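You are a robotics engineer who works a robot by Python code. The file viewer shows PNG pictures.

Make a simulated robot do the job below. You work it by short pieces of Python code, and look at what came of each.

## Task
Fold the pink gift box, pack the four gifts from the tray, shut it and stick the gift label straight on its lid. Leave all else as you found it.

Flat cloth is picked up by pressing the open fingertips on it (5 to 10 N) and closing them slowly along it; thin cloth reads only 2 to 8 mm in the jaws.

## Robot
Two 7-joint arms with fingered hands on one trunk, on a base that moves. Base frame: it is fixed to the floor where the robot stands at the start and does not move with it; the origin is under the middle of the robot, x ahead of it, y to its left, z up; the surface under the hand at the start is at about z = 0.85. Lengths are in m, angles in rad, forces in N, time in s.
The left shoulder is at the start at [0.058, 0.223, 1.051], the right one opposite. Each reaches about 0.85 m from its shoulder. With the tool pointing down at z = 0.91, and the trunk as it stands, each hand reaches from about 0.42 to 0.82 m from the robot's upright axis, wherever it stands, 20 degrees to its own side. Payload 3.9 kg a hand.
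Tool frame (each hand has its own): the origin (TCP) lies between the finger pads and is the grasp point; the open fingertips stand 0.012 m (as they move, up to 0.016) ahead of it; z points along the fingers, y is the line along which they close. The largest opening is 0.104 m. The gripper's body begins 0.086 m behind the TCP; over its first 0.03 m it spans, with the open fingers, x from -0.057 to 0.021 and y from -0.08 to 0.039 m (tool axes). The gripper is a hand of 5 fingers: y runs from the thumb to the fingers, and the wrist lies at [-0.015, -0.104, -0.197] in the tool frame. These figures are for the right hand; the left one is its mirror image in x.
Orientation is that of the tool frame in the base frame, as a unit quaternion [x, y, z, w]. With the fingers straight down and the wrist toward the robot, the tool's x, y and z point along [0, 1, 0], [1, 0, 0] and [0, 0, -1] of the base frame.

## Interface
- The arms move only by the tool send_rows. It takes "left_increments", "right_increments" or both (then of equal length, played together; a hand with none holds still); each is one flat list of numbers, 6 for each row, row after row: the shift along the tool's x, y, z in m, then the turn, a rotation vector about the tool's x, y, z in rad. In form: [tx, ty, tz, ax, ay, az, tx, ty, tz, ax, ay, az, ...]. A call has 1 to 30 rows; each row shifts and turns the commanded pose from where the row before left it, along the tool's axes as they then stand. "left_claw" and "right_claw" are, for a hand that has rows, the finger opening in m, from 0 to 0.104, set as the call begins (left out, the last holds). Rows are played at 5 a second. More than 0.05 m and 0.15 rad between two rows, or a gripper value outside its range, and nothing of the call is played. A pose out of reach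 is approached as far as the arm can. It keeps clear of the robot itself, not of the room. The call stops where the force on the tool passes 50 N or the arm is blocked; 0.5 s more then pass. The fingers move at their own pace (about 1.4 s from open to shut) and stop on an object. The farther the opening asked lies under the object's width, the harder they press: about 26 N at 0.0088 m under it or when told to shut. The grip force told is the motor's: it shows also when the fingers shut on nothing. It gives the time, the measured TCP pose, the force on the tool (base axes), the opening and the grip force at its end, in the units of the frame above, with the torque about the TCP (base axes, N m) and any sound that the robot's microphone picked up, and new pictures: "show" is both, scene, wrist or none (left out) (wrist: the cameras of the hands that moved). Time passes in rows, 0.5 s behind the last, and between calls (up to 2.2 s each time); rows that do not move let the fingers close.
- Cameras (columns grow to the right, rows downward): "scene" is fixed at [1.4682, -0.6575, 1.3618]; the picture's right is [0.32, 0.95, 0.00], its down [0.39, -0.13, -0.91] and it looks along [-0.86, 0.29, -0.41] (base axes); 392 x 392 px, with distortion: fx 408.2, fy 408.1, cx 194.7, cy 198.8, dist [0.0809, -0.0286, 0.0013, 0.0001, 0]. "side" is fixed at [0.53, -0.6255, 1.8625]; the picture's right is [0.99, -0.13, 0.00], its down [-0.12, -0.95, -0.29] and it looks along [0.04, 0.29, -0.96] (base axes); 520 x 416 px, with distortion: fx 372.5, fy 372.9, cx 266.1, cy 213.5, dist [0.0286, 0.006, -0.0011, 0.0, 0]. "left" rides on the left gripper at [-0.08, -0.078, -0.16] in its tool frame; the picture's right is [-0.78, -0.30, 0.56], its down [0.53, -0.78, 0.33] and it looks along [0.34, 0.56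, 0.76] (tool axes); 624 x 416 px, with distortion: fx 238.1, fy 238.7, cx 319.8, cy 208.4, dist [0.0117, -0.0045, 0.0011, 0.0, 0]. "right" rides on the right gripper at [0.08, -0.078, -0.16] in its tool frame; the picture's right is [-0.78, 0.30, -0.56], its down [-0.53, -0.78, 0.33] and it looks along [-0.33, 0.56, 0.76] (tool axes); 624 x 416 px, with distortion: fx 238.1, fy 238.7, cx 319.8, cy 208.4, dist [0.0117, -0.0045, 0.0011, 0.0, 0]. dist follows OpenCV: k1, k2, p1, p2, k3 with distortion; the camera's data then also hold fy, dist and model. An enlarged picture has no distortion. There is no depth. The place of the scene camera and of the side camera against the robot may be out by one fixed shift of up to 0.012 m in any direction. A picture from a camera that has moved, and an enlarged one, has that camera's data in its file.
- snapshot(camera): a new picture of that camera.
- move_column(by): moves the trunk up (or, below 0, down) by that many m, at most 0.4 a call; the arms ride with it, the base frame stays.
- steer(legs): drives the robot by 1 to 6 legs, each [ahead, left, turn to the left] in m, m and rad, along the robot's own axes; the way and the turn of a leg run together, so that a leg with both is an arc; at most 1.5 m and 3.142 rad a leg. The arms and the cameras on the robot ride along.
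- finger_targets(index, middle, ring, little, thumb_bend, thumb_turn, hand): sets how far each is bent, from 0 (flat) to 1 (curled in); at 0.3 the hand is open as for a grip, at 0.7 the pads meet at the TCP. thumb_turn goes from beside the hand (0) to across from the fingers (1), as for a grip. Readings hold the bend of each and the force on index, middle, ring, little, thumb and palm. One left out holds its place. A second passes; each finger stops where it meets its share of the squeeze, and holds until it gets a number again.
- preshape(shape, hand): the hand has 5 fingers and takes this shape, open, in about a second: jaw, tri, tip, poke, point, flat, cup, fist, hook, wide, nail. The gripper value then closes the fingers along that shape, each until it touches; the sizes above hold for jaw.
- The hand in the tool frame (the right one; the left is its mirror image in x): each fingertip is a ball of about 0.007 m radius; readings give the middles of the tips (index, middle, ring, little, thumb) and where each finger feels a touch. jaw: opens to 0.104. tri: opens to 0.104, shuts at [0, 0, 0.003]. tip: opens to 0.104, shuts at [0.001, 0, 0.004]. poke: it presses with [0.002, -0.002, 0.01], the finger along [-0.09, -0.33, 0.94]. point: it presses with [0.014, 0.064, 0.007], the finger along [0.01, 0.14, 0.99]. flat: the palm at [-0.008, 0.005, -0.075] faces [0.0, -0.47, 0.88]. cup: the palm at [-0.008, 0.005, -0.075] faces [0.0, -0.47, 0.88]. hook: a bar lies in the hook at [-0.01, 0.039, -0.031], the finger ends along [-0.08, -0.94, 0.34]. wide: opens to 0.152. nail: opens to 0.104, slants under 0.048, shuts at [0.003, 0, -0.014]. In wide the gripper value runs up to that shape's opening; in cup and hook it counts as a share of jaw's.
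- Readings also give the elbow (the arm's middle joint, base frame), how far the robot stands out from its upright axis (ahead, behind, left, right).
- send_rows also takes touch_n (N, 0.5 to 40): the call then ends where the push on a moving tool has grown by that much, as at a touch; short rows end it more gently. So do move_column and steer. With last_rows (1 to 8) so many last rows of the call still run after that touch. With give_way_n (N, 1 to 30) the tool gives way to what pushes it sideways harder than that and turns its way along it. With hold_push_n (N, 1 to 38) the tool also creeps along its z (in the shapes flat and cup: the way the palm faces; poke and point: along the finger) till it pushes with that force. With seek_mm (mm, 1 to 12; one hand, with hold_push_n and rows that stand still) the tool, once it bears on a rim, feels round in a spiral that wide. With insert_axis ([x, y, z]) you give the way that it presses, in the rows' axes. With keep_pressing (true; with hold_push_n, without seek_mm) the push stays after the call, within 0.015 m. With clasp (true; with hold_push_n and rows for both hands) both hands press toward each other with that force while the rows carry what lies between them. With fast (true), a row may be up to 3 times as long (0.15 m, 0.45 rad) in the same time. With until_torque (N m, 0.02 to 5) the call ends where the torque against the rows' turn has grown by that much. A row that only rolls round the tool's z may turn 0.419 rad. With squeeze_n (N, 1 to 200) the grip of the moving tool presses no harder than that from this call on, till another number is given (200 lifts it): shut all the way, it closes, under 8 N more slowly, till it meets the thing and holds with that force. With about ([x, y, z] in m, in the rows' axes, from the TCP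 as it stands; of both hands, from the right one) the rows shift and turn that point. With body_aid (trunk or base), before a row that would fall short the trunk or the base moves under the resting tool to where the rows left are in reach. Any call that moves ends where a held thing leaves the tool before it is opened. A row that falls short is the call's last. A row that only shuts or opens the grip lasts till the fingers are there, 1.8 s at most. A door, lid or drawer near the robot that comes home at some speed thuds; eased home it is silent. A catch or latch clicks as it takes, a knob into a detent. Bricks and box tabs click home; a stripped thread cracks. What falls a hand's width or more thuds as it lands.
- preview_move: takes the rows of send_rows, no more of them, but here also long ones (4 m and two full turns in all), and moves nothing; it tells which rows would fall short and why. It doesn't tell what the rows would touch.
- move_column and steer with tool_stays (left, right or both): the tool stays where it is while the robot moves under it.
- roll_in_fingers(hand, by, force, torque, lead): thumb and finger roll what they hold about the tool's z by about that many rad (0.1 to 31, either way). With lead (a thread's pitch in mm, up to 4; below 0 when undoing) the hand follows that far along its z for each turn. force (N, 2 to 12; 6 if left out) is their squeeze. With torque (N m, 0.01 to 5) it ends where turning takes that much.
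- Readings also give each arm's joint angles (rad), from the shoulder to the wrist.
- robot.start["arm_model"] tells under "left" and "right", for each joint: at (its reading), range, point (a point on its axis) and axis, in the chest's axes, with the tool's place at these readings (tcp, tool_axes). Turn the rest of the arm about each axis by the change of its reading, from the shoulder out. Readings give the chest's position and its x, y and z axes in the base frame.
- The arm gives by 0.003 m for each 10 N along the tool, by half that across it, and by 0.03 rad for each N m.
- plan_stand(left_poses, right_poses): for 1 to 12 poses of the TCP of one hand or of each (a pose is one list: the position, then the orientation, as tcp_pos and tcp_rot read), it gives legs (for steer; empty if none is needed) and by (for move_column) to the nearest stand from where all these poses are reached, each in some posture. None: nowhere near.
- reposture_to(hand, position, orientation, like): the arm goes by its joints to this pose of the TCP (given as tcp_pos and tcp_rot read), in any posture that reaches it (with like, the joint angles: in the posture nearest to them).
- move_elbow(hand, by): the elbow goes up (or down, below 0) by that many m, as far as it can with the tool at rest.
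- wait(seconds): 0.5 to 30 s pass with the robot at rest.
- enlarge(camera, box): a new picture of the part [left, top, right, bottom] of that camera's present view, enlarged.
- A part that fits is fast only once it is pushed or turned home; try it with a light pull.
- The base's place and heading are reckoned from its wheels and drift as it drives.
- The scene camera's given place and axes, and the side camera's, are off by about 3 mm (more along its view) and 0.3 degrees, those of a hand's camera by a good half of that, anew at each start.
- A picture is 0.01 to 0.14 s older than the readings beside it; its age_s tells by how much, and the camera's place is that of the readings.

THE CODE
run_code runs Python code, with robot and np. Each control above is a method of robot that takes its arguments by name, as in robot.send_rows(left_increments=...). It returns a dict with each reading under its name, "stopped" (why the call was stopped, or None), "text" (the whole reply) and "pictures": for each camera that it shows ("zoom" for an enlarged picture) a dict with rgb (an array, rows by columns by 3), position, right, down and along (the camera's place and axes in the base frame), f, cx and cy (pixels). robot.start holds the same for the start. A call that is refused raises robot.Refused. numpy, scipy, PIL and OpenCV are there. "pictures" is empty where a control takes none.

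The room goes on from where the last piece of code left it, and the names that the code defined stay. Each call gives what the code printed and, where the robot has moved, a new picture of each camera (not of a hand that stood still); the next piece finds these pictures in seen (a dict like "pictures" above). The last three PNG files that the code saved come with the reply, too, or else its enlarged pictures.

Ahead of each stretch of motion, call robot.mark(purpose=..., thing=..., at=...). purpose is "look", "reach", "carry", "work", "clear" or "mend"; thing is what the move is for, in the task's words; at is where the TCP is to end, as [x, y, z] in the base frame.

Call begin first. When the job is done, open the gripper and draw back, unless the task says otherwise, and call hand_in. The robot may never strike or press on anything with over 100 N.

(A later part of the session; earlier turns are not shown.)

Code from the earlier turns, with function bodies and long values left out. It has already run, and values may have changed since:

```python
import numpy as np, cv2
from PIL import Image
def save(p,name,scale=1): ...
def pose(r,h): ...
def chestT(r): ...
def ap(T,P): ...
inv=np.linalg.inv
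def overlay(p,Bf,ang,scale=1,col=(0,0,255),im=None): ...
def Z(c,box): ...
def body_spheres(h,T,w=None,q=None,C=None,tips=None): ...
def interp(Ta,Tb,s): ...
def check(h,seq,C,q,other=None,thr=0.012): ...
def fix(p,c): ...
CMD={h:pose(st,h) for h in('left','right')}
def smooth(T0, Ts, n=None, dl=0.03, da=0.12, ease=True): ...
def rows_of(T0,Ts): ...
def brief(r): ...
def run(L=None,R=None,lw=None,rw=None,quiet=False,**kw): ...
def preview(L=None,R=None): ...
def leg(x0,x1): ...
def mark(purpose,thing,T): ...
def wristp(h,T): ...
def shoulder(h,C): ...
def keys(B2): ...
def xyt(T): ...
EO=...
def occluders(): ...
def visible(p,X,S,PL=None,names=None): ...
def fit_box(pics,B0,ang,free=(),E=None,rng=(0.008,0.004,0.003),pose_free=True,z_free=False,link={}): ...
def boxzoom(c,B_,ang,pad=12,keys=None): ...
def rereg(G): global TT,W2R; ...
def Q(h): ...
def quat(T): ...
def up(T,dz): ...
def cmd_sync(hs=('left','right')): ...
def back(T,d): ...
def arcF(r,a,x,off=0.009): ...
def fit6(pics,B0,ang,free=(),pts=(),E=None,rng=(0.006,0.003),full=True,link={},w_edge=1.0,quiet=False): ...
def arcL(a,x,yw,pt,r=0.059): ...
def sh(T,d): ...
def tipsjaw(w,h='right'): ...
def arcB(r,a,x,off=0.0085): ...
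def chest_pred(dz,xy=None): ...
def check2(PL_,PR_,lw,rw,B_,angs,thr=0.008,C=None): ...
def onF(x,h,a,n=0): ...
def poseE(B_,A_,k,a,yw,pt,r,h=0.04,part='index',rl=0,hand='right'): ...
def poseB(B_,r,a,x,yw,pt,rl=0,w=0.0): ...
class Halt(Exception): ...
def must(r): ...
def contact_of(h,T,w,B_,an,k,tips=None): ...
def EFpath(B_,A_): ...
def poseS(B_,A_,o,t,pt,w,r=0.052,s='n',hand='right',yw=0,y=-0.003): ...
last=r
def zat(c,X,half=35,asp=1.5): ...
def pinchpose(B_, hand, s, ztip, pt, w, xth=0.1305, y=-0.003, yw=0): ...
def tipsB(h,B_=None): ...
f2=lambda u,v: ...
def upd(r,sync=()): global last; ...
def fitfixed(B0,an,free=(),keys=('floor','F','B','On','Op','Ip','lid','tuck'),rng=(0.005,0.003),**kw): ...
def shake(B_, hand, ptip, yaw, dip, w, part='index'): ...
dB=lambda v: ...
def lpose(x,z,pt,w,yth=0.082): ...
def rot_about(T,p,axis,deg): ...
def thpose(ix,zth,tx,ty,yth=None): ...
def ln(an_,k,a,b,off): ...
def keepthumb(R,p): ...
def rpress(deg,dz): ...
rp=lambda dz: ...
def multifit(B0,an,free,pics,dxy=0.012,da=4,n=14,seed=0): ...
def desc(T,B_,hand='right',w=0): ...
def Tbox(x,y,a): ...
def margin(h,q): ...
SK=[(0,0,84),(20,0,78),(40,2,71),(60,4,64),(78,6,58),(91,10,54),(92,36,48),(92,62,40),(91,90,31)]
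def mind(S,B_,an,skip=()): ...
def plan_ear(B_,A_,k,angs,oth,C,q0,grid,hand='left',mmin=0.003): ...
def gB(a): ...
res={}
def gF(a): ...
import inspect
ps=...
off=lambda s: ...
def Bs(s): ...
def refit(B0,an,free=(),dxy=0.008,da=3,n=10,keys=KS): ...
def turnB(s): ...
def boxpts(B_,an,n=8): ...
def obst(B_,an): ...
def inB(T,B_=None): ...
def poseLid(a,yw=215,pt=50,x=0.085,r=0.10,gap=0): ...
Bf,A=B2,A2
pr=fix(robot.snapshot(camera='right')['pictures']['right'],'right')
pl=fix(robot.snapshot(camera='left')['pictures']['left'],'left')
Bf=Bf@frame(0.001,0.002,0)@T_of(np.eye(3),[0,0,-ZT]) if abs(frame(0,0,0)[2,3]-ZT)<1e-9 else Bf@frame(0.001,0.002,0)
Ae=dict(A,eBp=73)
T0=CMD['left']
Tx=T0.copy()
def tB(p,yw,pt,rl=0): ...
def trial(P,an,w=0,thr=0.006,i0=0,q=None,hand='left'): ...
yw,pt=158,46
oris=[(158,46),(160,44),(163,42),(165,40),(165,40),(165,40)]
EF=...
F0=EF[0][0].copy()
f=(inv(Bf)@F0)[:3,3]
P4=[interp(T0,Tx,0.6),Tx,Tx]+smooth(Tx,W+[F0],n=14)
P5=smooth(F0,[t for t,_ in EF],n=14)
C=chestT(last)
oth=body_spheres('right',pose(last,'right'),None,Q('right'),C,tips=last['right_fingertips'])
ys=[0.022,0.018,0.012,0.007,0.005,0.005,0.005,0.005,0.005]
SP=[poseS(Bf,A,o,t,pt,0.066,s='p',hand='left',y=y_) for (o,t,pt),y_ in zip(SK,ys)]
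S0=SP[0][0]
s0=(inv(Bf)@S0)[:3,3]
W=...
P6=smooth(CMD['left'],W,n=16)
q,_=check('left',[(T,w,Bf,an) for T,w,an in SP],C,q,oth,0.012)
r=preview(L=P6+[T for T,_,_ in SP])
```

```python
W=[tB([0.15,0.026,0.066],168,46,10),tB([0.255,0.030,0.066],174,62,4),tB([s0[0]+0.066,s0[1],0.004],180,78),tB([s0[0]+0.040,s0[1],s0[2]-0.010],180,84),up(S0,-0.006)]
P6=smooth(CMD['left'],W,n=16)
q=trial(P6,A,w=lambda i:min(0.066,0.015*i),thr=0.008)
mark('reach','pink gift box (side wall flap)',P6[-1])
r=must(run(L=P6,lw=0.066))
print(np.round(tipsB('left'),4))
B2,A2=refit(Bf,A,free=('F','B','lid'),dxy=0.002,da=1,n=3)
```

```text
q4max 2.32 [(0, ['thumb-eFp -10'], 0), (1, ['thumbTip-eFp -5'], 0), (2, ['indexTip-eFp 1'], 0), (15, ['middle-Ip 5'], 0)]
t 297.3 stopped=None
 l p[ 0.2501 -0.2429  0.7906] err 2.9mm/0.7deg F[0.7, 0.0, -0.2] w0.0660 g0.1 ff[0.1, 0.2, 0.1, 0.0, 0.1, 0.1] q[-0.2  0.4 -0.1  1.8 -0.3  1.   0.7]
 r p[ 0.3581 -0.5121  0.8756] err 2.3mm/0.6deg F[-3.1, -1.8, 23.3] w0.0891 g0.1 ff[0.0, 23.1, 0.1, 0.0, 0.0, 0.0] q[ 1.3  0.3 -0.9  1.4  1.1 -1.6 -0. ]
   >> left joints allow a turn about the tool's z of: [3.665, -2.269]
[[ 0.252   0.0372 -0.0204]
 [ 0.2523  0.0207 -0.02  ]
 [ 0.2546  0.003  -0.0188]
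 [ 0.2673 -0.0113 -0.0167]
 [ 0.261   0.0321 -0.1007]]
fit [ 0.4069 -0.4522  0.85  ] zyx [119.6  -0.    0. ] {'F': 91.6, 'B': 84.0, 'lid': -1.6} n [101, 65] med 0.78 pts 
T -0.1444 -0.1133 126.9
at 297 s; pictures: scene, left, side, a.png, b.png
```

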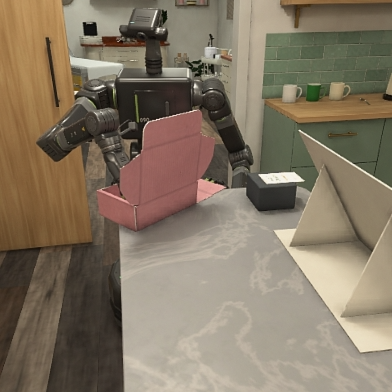

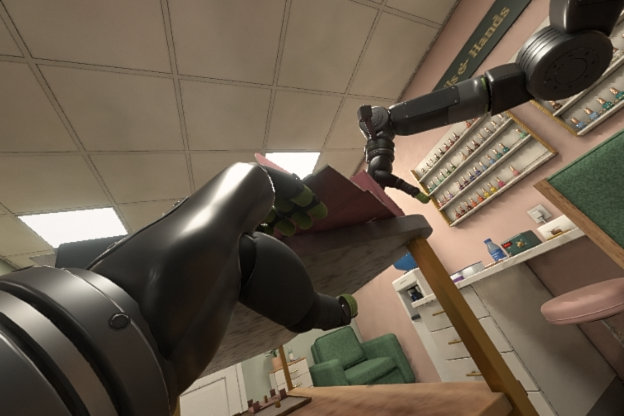

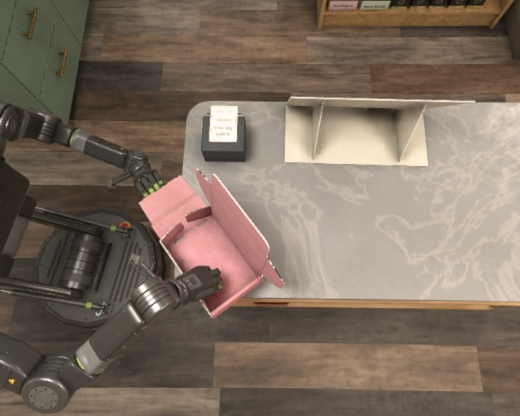

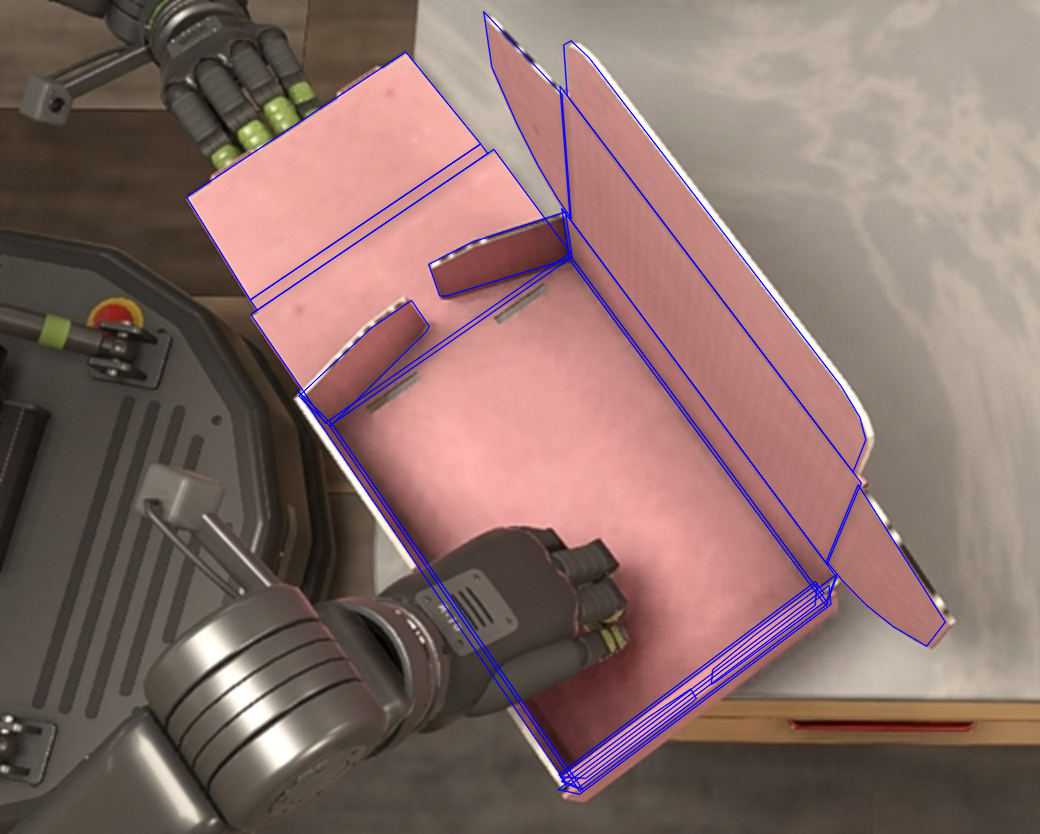

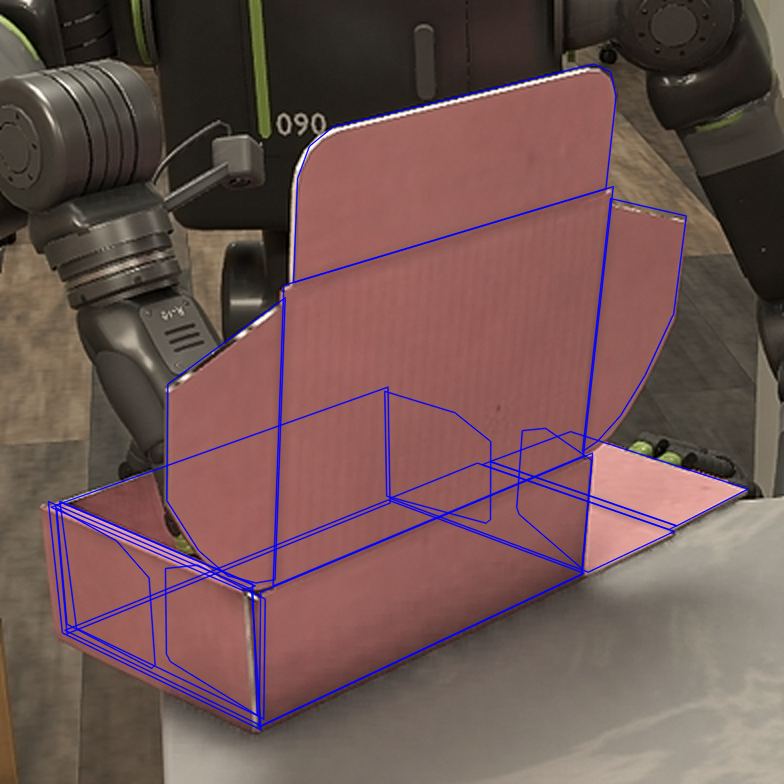

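```python
P7=smooth(CMD['left'],[T for T,_,_ in SP[:6]],n=15)
mark('work','pink gift box (raise the side wall)',P7[-1])
r=must(run(L=P7))
print(np.round(tipsB('left'),4))
an=SP[5][2]
p=boxzoom('side',Bf,an,keys=('floor','Op','Ip'),pad=14); Image.fromarray(overlay(p,Bf,an,2)).save('a.png')
p=Z('right',[0,0,480,320]); Image.fromarray(overlay(p,Bf,an,2)).save('b.png')
```

```text
t 300.8 stopped=None
 l p[ 0.3226 -0.3375  0.9554] err 1.4mm/0.5deg F[-1.0, 1.9, 0.1] w0.0660 g0.3 ff[0.0, 0.0, 0.0, 0.0, 2.3, 0.0] q[ 0.8  1.1 -0.8  2.3  0.1 -0.3  1.1]
 r p[ 0.36   -0.5108  0.8763] err 2.1mm/0.7deg F[-2.0, -2.8, 23.9] w0.0890 g0.0 ff[0.1, 23.8, 0.0, 0.0, 0.0, 0.0] q[ 1.3  0.3 -0.9  1.4  1.1 -1.6 -0. ]
   >> left joints allow a turn about the tool's z of: [4.887, -1.745]
[[ 0.1152  0.0212  0.1352]
 [ 0.1153  0.0047  0.1357]
 [ 0.1167 -0.013   0.138 ]
 [ 0.1266 -0.0272  0.1463]
 [ 0.1636  0.0157  0.0705]]
at 301 s; pictures: scene, left, side, a.png, b.png
```

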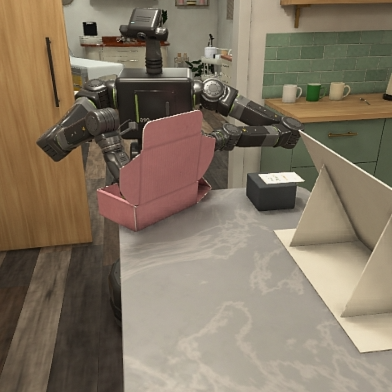

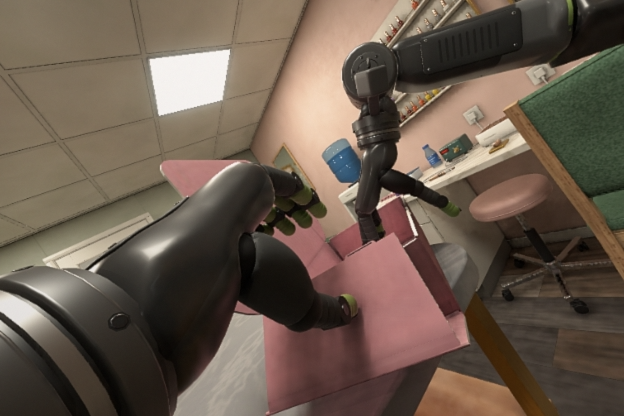

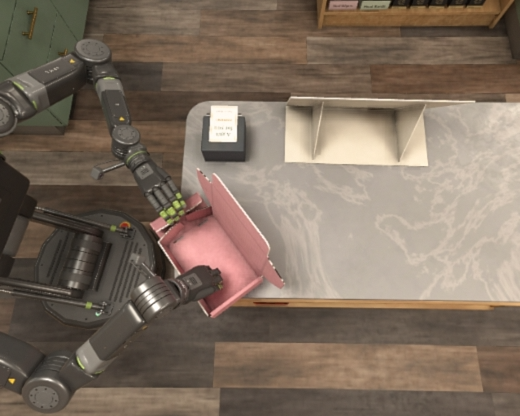

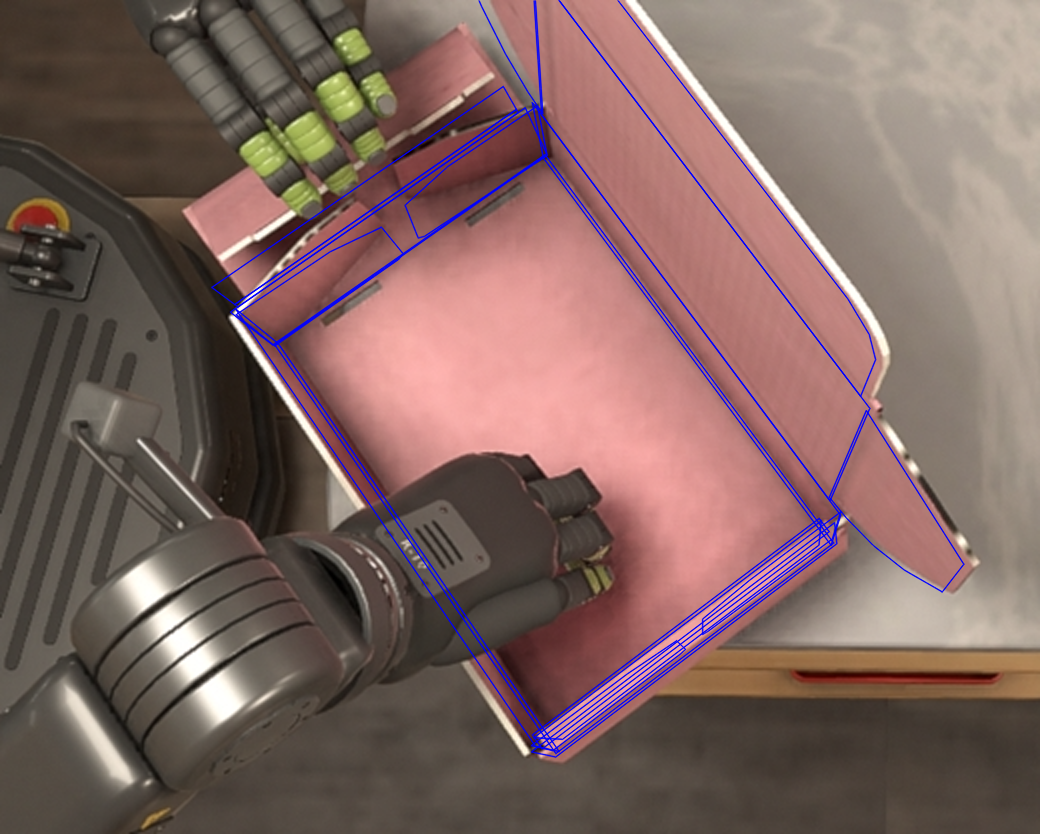

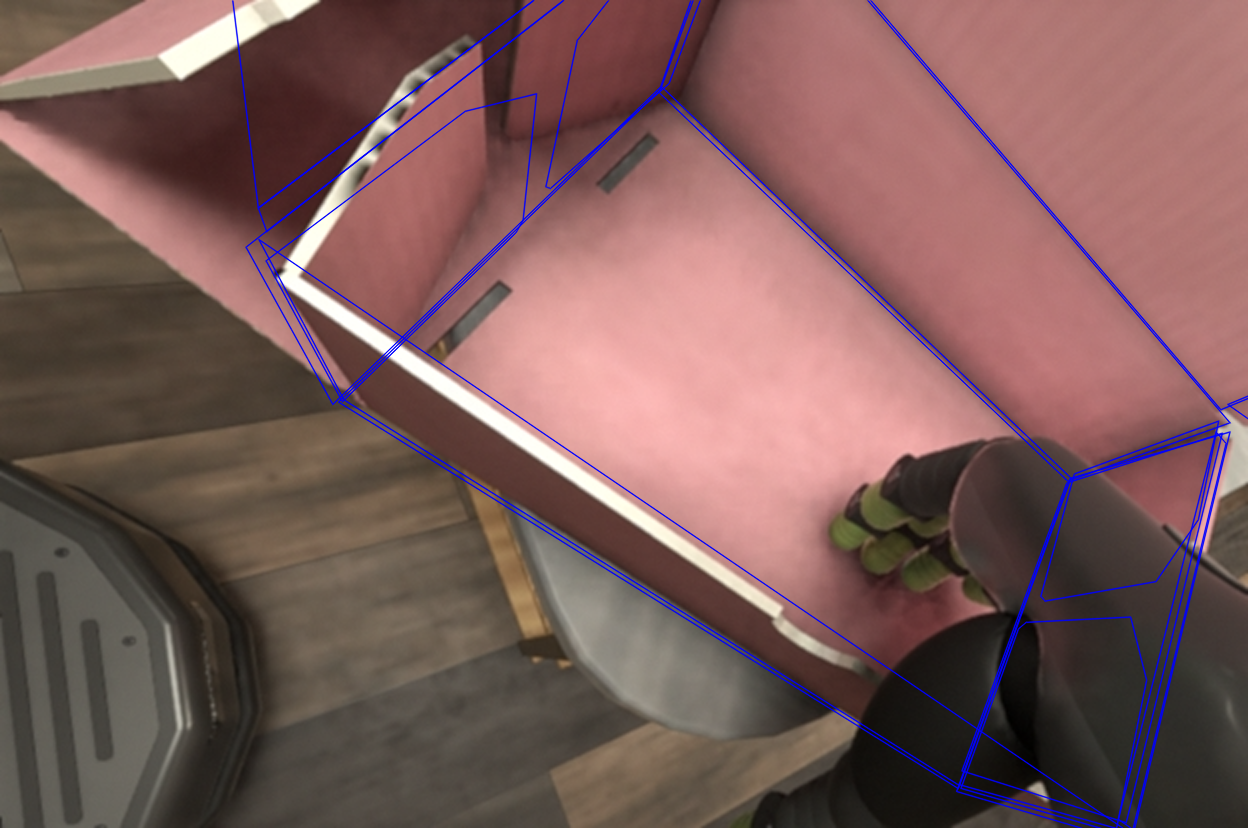

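```python
pr=Z('right',[0,0,360,240]); pl=Z('left',[230,180,560,416]); ps=zat('side',ap(Bf,[0.14,0,0.04]),0.11); pc=zat('scene',ap(Bf,[0.15,0,0.05]),0.10)
save(pr,'a.png',1); save(pl,'b.png',1); save(ps,'c.png',2)
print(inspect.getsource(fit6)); print(EO)
```

```text
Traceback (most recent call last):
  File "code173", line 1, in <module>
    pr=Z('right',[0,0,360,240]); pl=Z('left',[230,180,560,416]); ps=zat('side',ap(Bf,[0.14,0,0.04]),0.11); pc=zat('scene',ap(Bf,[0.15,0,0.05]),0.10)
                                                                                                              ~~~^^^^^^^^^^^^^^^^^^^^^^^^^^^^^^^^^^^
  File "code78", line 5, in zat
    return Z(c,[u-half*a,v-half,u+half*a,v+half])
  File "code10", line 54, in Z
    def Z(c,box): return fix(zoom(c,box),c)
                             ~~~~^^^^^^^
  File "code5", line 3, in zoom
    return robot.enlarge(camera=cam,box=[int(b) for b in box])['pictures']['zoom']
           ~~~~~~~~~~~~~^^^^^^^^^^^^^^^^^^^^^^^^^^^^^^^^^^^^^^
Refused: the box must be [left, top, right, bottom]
at 301 s; pictures: 843_zoom.png, 844_zoom.png, 846_zoom.png
```

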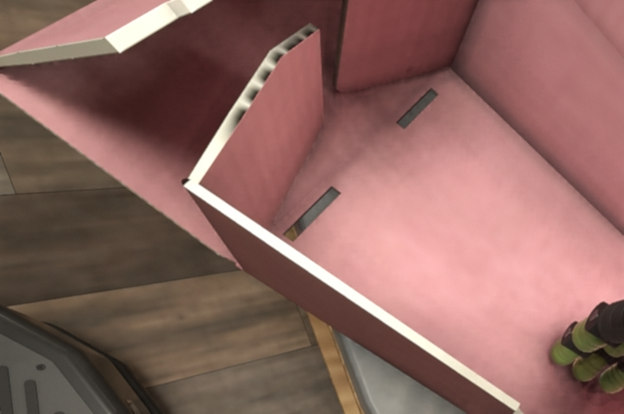

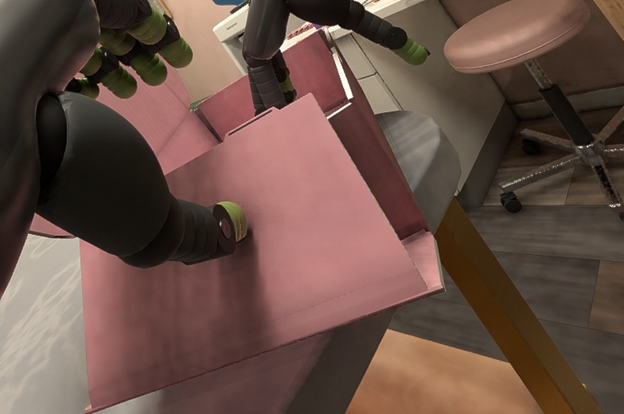

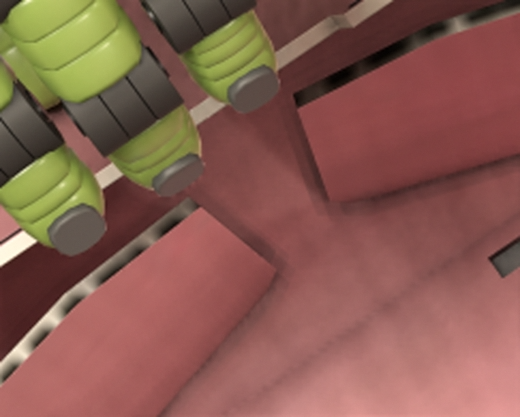

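```python
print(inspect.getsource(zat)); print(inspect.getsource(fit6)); print(EO)
ps=zat('side',ap(Bf,[0.13,0,0.04]),42); pc=zat('scene',ap(Bf,[0.15,-0.03,0.05]),30)
an=dict(A,Op=30,Sp=50,Ip=50,F=87,eBp=74,eFp=77)
Image.fromarray(overlay(ps,Bf,an,2)).save('a.png'); Image.fromarray(overlay(pc,Bf,an,2)).save('b.png'); Image.fromarray(overlay(pl,Bf,an,2)).save('c.png')
```

```text
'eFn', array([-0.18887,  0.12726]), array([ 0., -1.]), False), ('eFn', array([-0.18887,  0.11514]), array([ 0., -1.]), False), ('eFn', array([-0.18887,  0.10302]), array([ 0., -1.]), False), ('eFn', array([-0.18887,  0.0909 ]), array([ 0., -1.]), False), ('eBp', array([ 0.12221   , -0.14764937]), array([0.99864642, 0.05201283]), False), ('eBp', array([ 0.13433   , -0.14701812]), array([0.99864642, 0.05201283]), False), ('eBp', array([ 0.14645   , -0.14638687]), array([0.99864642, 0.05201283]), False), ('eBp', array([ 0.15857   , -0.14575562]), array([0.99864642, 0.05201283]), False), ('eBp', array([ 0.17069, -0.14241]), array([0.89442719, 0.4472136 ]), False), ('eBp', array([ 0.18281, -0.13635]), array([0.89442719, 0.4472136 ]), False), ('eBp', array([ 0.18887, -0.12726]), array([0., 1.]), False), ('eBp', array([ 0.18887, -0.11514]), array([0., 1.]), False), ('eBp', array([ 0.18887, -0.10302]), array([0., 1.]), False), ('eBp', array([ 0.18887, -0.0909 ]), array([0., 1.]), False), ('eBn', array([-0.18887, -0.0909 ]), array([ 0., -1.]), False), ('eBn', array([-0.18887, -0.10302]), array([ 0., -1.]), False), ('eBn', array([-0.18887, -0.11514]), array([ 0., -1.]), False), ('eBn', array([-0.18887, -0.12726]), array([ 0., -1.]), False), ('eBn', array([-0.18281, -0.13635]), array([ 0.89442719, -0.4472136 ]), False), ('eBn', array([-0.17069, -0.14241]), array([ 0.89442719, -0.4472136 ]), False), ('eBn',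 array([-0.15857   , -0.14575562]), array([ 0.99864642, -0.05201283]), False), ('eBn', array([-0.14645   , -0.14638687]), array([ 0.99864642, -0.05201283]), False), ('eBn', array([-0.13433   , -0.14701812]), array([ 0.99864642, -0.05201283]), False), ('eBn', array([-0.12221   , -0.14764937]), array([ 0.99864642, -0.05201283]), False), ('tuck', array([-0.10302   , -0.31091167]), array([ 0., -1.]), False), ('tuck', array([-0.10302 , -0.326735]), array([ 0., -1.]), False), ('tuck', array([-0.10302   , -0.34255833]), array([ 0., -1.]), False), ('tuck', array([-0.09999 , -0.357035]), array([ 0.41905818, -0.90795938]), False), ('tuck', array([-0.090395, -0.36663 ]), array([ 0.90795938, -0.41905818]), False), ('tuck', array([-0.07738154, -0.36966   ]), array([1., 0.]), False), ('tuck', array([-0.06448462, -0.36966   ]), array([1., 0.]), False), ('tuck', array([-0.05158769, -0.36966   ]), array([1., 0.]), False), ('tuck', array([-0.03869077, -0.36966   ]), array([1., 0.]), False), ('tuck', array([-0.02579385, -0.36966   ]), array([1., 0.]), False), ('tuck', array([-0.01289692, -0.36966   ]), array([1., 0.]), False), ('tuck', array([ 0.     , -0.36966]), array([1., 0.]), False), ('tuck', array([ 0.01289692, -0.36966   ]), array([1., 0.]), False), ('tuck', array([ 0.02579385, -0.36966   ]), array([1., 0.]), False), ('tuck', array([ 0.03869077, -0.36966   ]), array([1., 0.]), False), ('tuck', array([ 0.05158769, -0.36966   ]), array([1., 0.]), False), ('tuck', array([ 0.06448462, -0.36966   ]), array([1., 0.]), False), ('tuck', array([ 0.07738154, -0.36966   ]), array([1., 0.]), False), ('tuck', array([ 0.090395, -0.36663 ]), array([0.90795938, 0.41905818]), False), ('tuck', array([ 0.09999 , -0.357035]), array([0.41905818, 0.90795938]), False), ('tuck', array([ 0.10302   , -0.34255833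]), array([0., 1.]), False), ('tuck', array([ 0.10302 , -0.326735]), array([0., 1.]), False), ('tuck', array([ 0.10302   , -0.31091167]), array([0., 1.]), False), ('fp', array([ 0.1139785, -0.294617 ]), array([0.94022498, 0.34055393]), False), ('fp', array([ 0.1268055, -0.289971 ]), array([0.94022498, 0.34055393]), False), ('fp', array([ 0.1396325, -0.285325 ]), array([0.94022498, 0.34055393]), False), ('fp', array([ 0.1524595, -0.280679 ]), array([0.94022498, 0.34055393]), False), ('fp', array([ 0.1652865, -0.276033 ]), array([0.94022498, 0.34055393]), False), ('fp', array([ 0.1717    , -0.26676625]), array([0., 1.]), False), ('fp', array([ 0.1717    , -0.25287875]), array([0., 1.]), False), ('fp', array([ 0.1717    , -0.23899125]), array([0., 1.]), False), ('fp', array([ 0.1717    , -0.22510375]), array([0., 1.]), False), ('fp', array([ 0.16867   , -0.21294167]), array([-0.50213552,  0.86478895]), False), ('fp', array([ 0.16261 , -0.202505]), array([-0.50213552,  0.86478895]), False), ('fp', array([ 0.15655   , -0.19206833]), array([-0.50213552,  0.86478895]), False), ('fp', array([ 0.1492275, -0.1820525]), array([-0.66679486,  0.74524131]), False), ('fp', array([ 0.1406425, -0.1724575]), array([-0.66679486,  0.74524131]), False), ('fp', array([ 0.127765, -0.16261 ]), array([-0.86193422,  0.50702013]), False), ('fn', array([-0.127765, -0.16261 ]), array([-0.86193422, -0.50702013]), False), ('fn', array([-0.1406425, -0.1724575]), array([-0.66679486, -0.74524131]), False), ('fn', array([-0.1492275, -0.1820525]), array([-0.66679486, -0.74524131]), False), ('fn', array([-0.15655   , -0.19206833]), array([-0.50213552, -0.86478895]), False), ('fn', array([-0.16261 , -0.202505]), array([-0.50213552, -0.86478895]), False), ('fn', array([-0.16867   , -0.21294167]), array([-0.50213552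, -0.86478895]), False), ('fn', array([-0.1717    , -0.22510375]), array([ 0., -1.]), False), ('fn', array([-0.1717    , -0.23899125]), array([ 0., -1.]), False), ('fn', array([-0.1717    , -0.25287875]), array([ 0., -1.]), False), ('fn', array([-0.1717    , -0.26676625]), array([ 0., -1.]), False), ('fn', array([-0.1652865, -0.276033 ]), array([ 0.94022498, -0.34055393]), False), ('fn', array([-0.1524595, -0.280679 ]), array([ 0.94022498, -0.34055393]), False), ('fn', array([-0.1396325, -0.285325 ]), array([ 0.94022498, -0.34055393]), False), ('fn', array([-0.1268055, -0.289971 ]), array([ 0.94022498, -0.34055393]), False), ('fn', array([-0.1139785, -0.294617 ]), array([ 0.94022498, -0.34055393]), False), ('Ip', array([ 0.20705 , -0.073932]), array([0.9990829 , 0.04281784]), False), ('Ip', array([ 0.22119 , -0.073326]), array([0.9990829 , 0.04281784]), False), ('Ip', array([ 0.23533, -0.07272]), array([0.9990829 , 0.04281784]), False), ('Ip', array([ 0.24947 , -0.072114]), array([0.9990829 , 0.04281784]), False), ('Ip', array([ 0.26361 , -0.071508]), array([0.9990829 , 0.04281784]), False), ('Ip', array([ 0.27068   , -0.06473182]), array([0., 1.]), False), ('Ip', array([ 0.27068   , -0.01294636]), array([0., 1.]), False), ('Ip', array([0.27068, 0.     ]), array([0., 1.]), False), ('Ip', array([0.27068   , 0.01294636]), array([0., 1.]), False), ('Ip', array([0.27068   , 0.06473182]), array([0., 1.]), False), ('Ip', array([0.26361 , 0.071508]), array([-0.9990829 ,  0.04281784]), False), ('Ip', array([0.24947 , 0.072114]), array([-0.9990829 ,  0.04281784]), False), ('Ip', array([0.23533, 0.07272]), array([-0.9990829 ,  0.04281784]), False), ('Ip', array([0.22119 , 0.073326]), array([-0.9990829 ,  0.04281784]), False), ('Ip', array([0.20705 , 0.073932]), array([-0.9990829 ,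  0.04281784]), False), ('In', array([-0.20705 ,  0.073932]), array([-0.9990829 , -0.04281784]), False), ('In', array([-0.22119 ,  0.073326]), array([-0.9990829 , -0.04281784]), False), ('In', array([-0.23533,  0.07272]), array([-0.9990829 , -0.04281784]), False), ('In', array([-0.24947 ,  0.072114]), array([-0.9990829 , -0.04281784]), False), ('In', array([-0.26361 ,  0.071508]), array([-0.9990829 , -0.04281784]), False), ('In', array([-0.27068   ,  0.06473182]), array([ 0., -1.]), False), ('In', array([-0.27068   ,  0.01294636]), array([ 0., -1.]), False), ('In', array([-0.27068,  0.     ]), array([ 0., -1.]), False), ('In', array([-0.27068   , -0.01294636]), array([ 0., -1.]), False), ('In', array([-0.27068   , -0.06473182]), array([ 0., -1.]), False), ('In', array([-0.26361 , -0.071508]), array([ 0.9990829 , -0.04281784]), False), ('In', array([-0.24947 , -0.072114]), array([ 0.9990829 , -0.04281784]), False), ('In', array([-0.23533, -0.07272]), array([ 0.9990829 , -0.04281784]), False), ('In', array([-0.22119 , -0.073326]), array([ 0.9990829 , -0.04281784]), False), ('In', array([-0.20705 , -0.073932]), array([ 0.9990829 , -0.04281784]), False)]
at 301 s; pictures: a.png, b.png, c.png
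```

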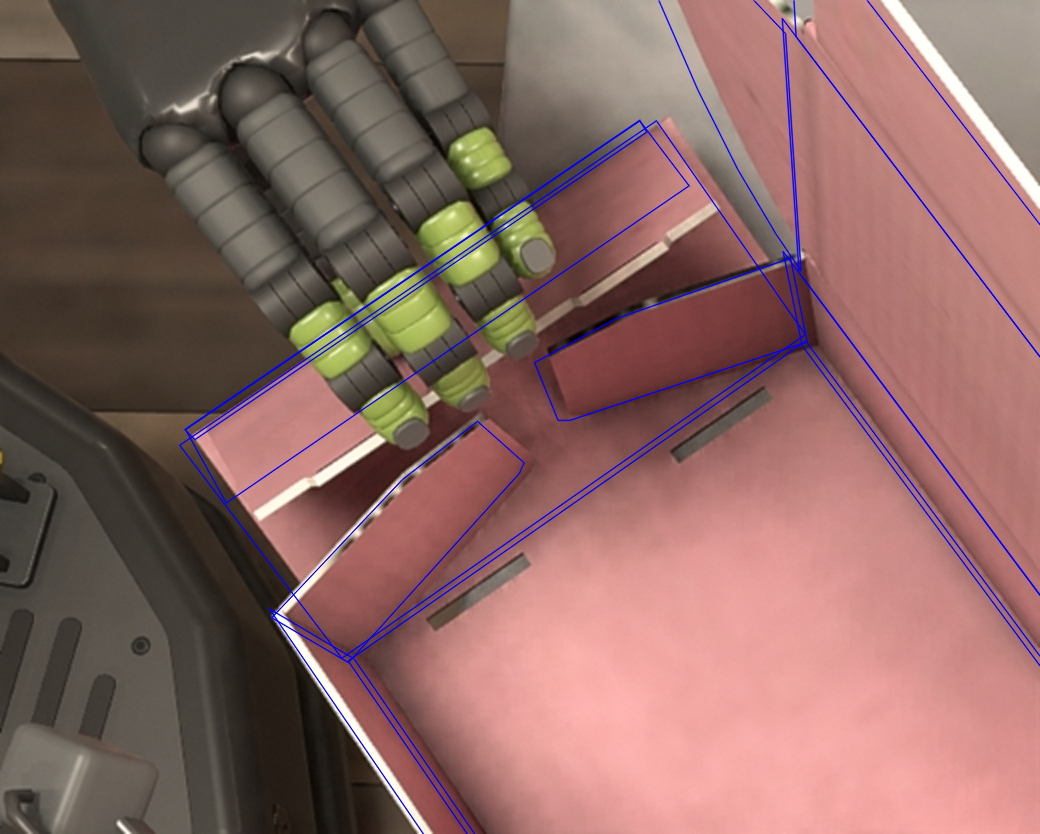

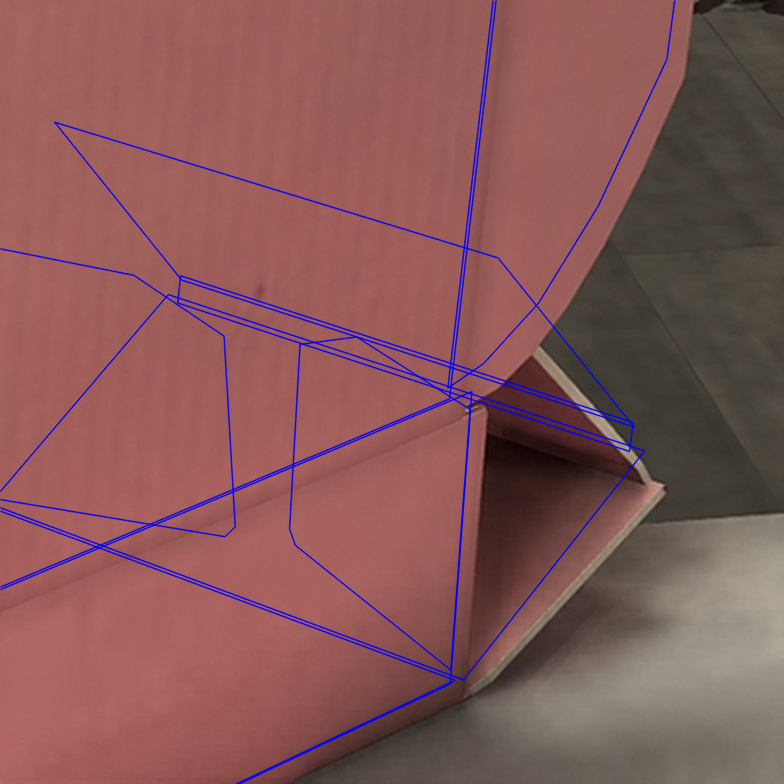

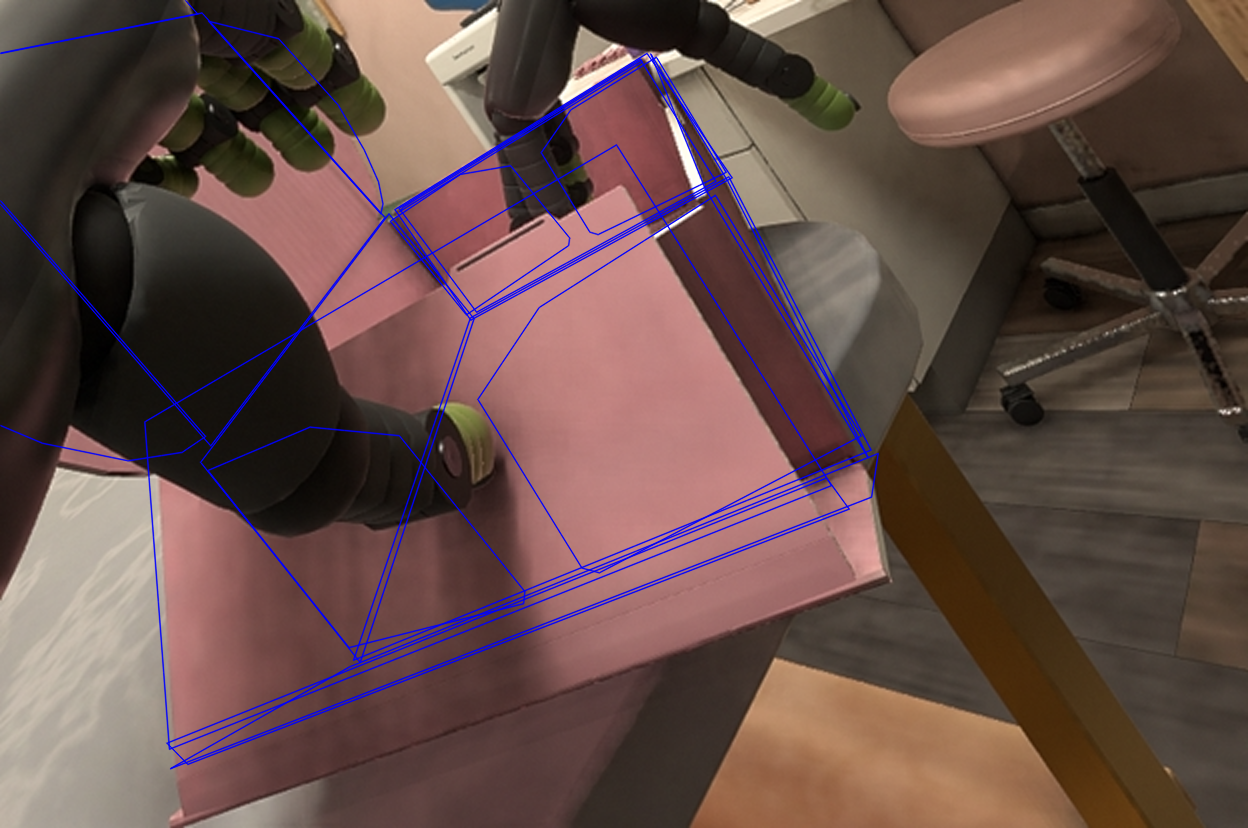

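```python
A.update(F=87,B=85,eBp=74,eFp=78,Op=22,Sp=25,Ip=15)
T0=CMD['left']
W=[tB([0.138,0.015,0.132],180,46),tB([0.146,0.013,0.128],180,30),tB([0.153,0.012,0.095],180,20)]
P8=smooth(T0,W,n=9)
C=chestT(last); oth=body_spheres('right',pose(last,'right'),None,Q('right'),C,tips=last['right_fingertips'])
q=trial(P8,A,w=lambda i:max(0,0.066-0.015*i),thr=0.008)
r=preview(L=P8)
mark('mend','pink gift box (bend the ears farther in)',P8[-1])
r=must(run(L=P8,lw=0.0))
ps=zat('side',ap(Bf,[0.15,0,0.04]),48); pc=zat('scene',ap(Bf,[0.17,-0.03,0.05]),34)
Image.fromarray(overlay(ps,Bf,A,2)).save('a.png'); Image.fromarray(overlay(pc,Bf,A,2)).save('b.png')
```

```text
q4max 2.29 []
every row is in reach
t 303.2 stopped=None
 l p[ 0.3232 -0.3267  0.9447] err 3.8mm/0.4deg F[-0.8, 0.0, -0.2] w0.0000 g0.0 ff[0.0, 0.0, 0.1, 0.0, 0.1, 0.1] q[ 1.6  1.1 -1.4  2.2  1.1 -0.7  0.6]
 r p[ 0.3593 -0.5109  0.8755] err 1.8mm/0.6deg F[-3.6, -1.1, 22.2] w0.0883 g0.0 ff[0.0, 22.5, 0.1, 0.1, 0.1, 0.0] q[ 1.3  0.3 -0.9  1.4  1.1 -1.6 -0. ]
   >> left joints allow a turn about the tool's z of: [3.491, -2.269]
at 303 s; pictures: scene, left, side, a.png, b.png
```

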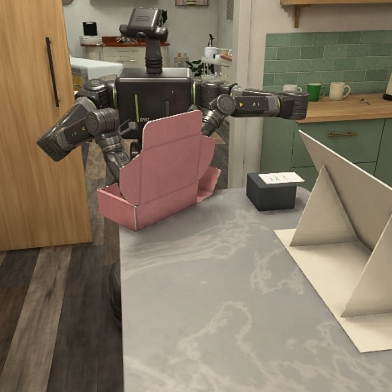

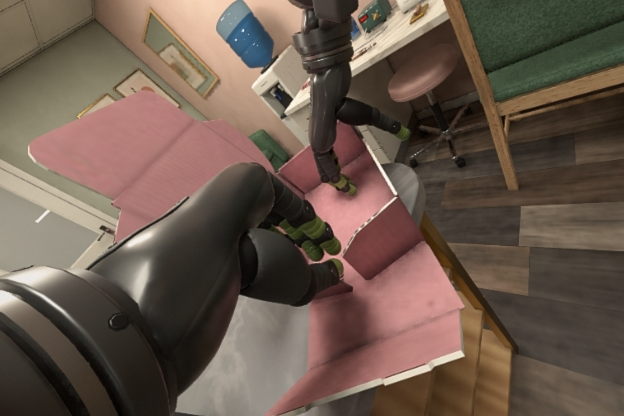

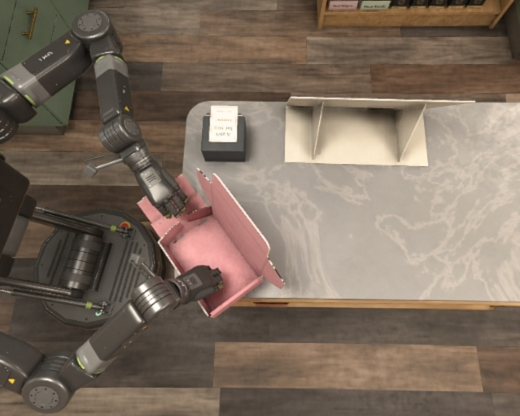

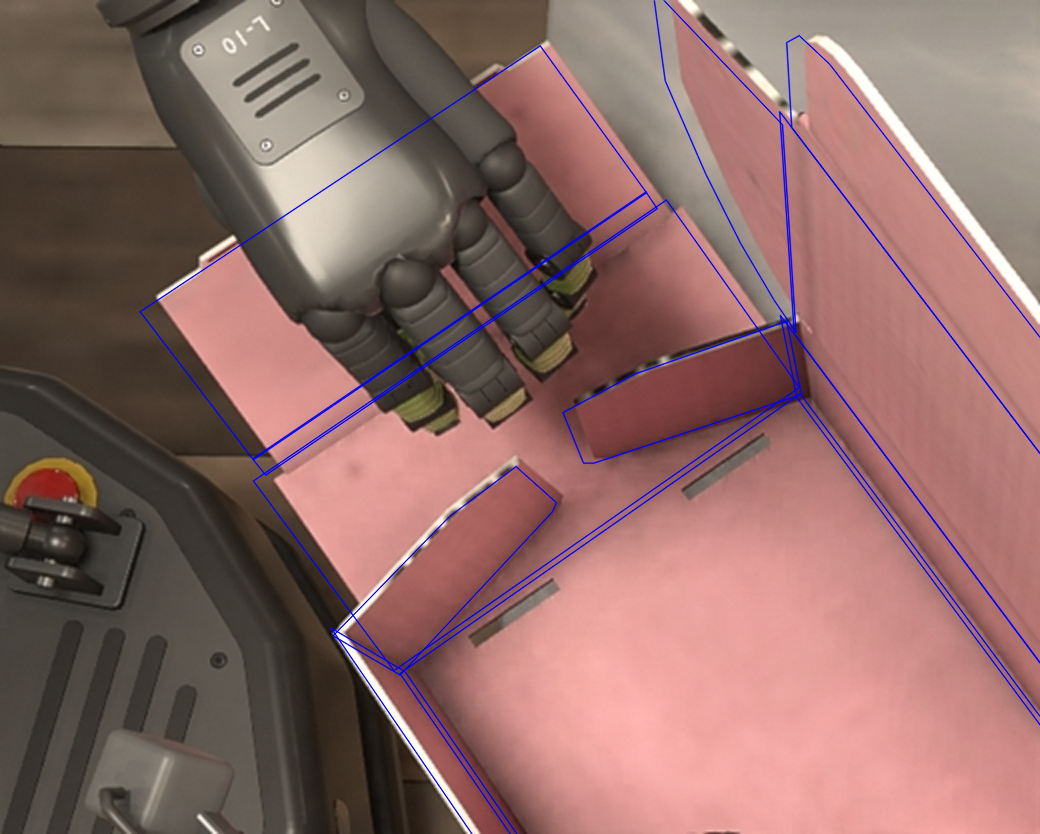

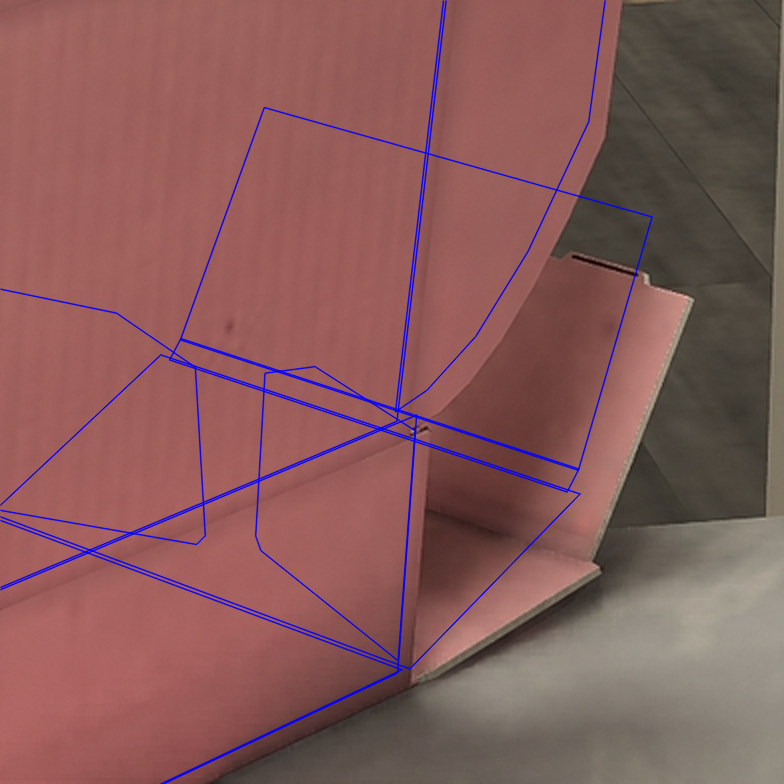

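```python
A.update(Op=9,Sp=30,Ip=17)
zl=Z('left',[200,90,520,416]); zr=Z('right',[0,0,520,346])
Bq,Aq=fit6([zl,zr,ps,pc],Bf,A,free=('F','B','lid','Op','Ip','eFp','eBp'),full=False,rng=(0.005,0.003))
print((inv(Bf)@Bq)[:3,3].round(4), np.rad2deg(xyt(inv(Bf)@Bq)[2]))
Image.fromarray(overlay(zl,Bq,Aq,2)).save('a.png'); Image.fromarray(overlay(zr,Bq,Aq,2)).save('b.png'); Image.fromarray(overlay(ps,Bq,Aq,2)).save('c.png')
```

```text
fit [ 0.4104 -0.4531  0.85  ] zyx [119.7  -0.    0. ] {'F': 86.0, 'B': 84.8, 'lid': -2.3, 'Op': 7.8, 'Ip': 16.6, 'eFp': 76.4, 'eBp': 73.6} n [48, 18, 60, 8] med 0.46 pts 
[-0.0023 -0.0042 -0.    ] 0.013558649791225905
at 303 s; pictures: a.png, b.png, c.png
```

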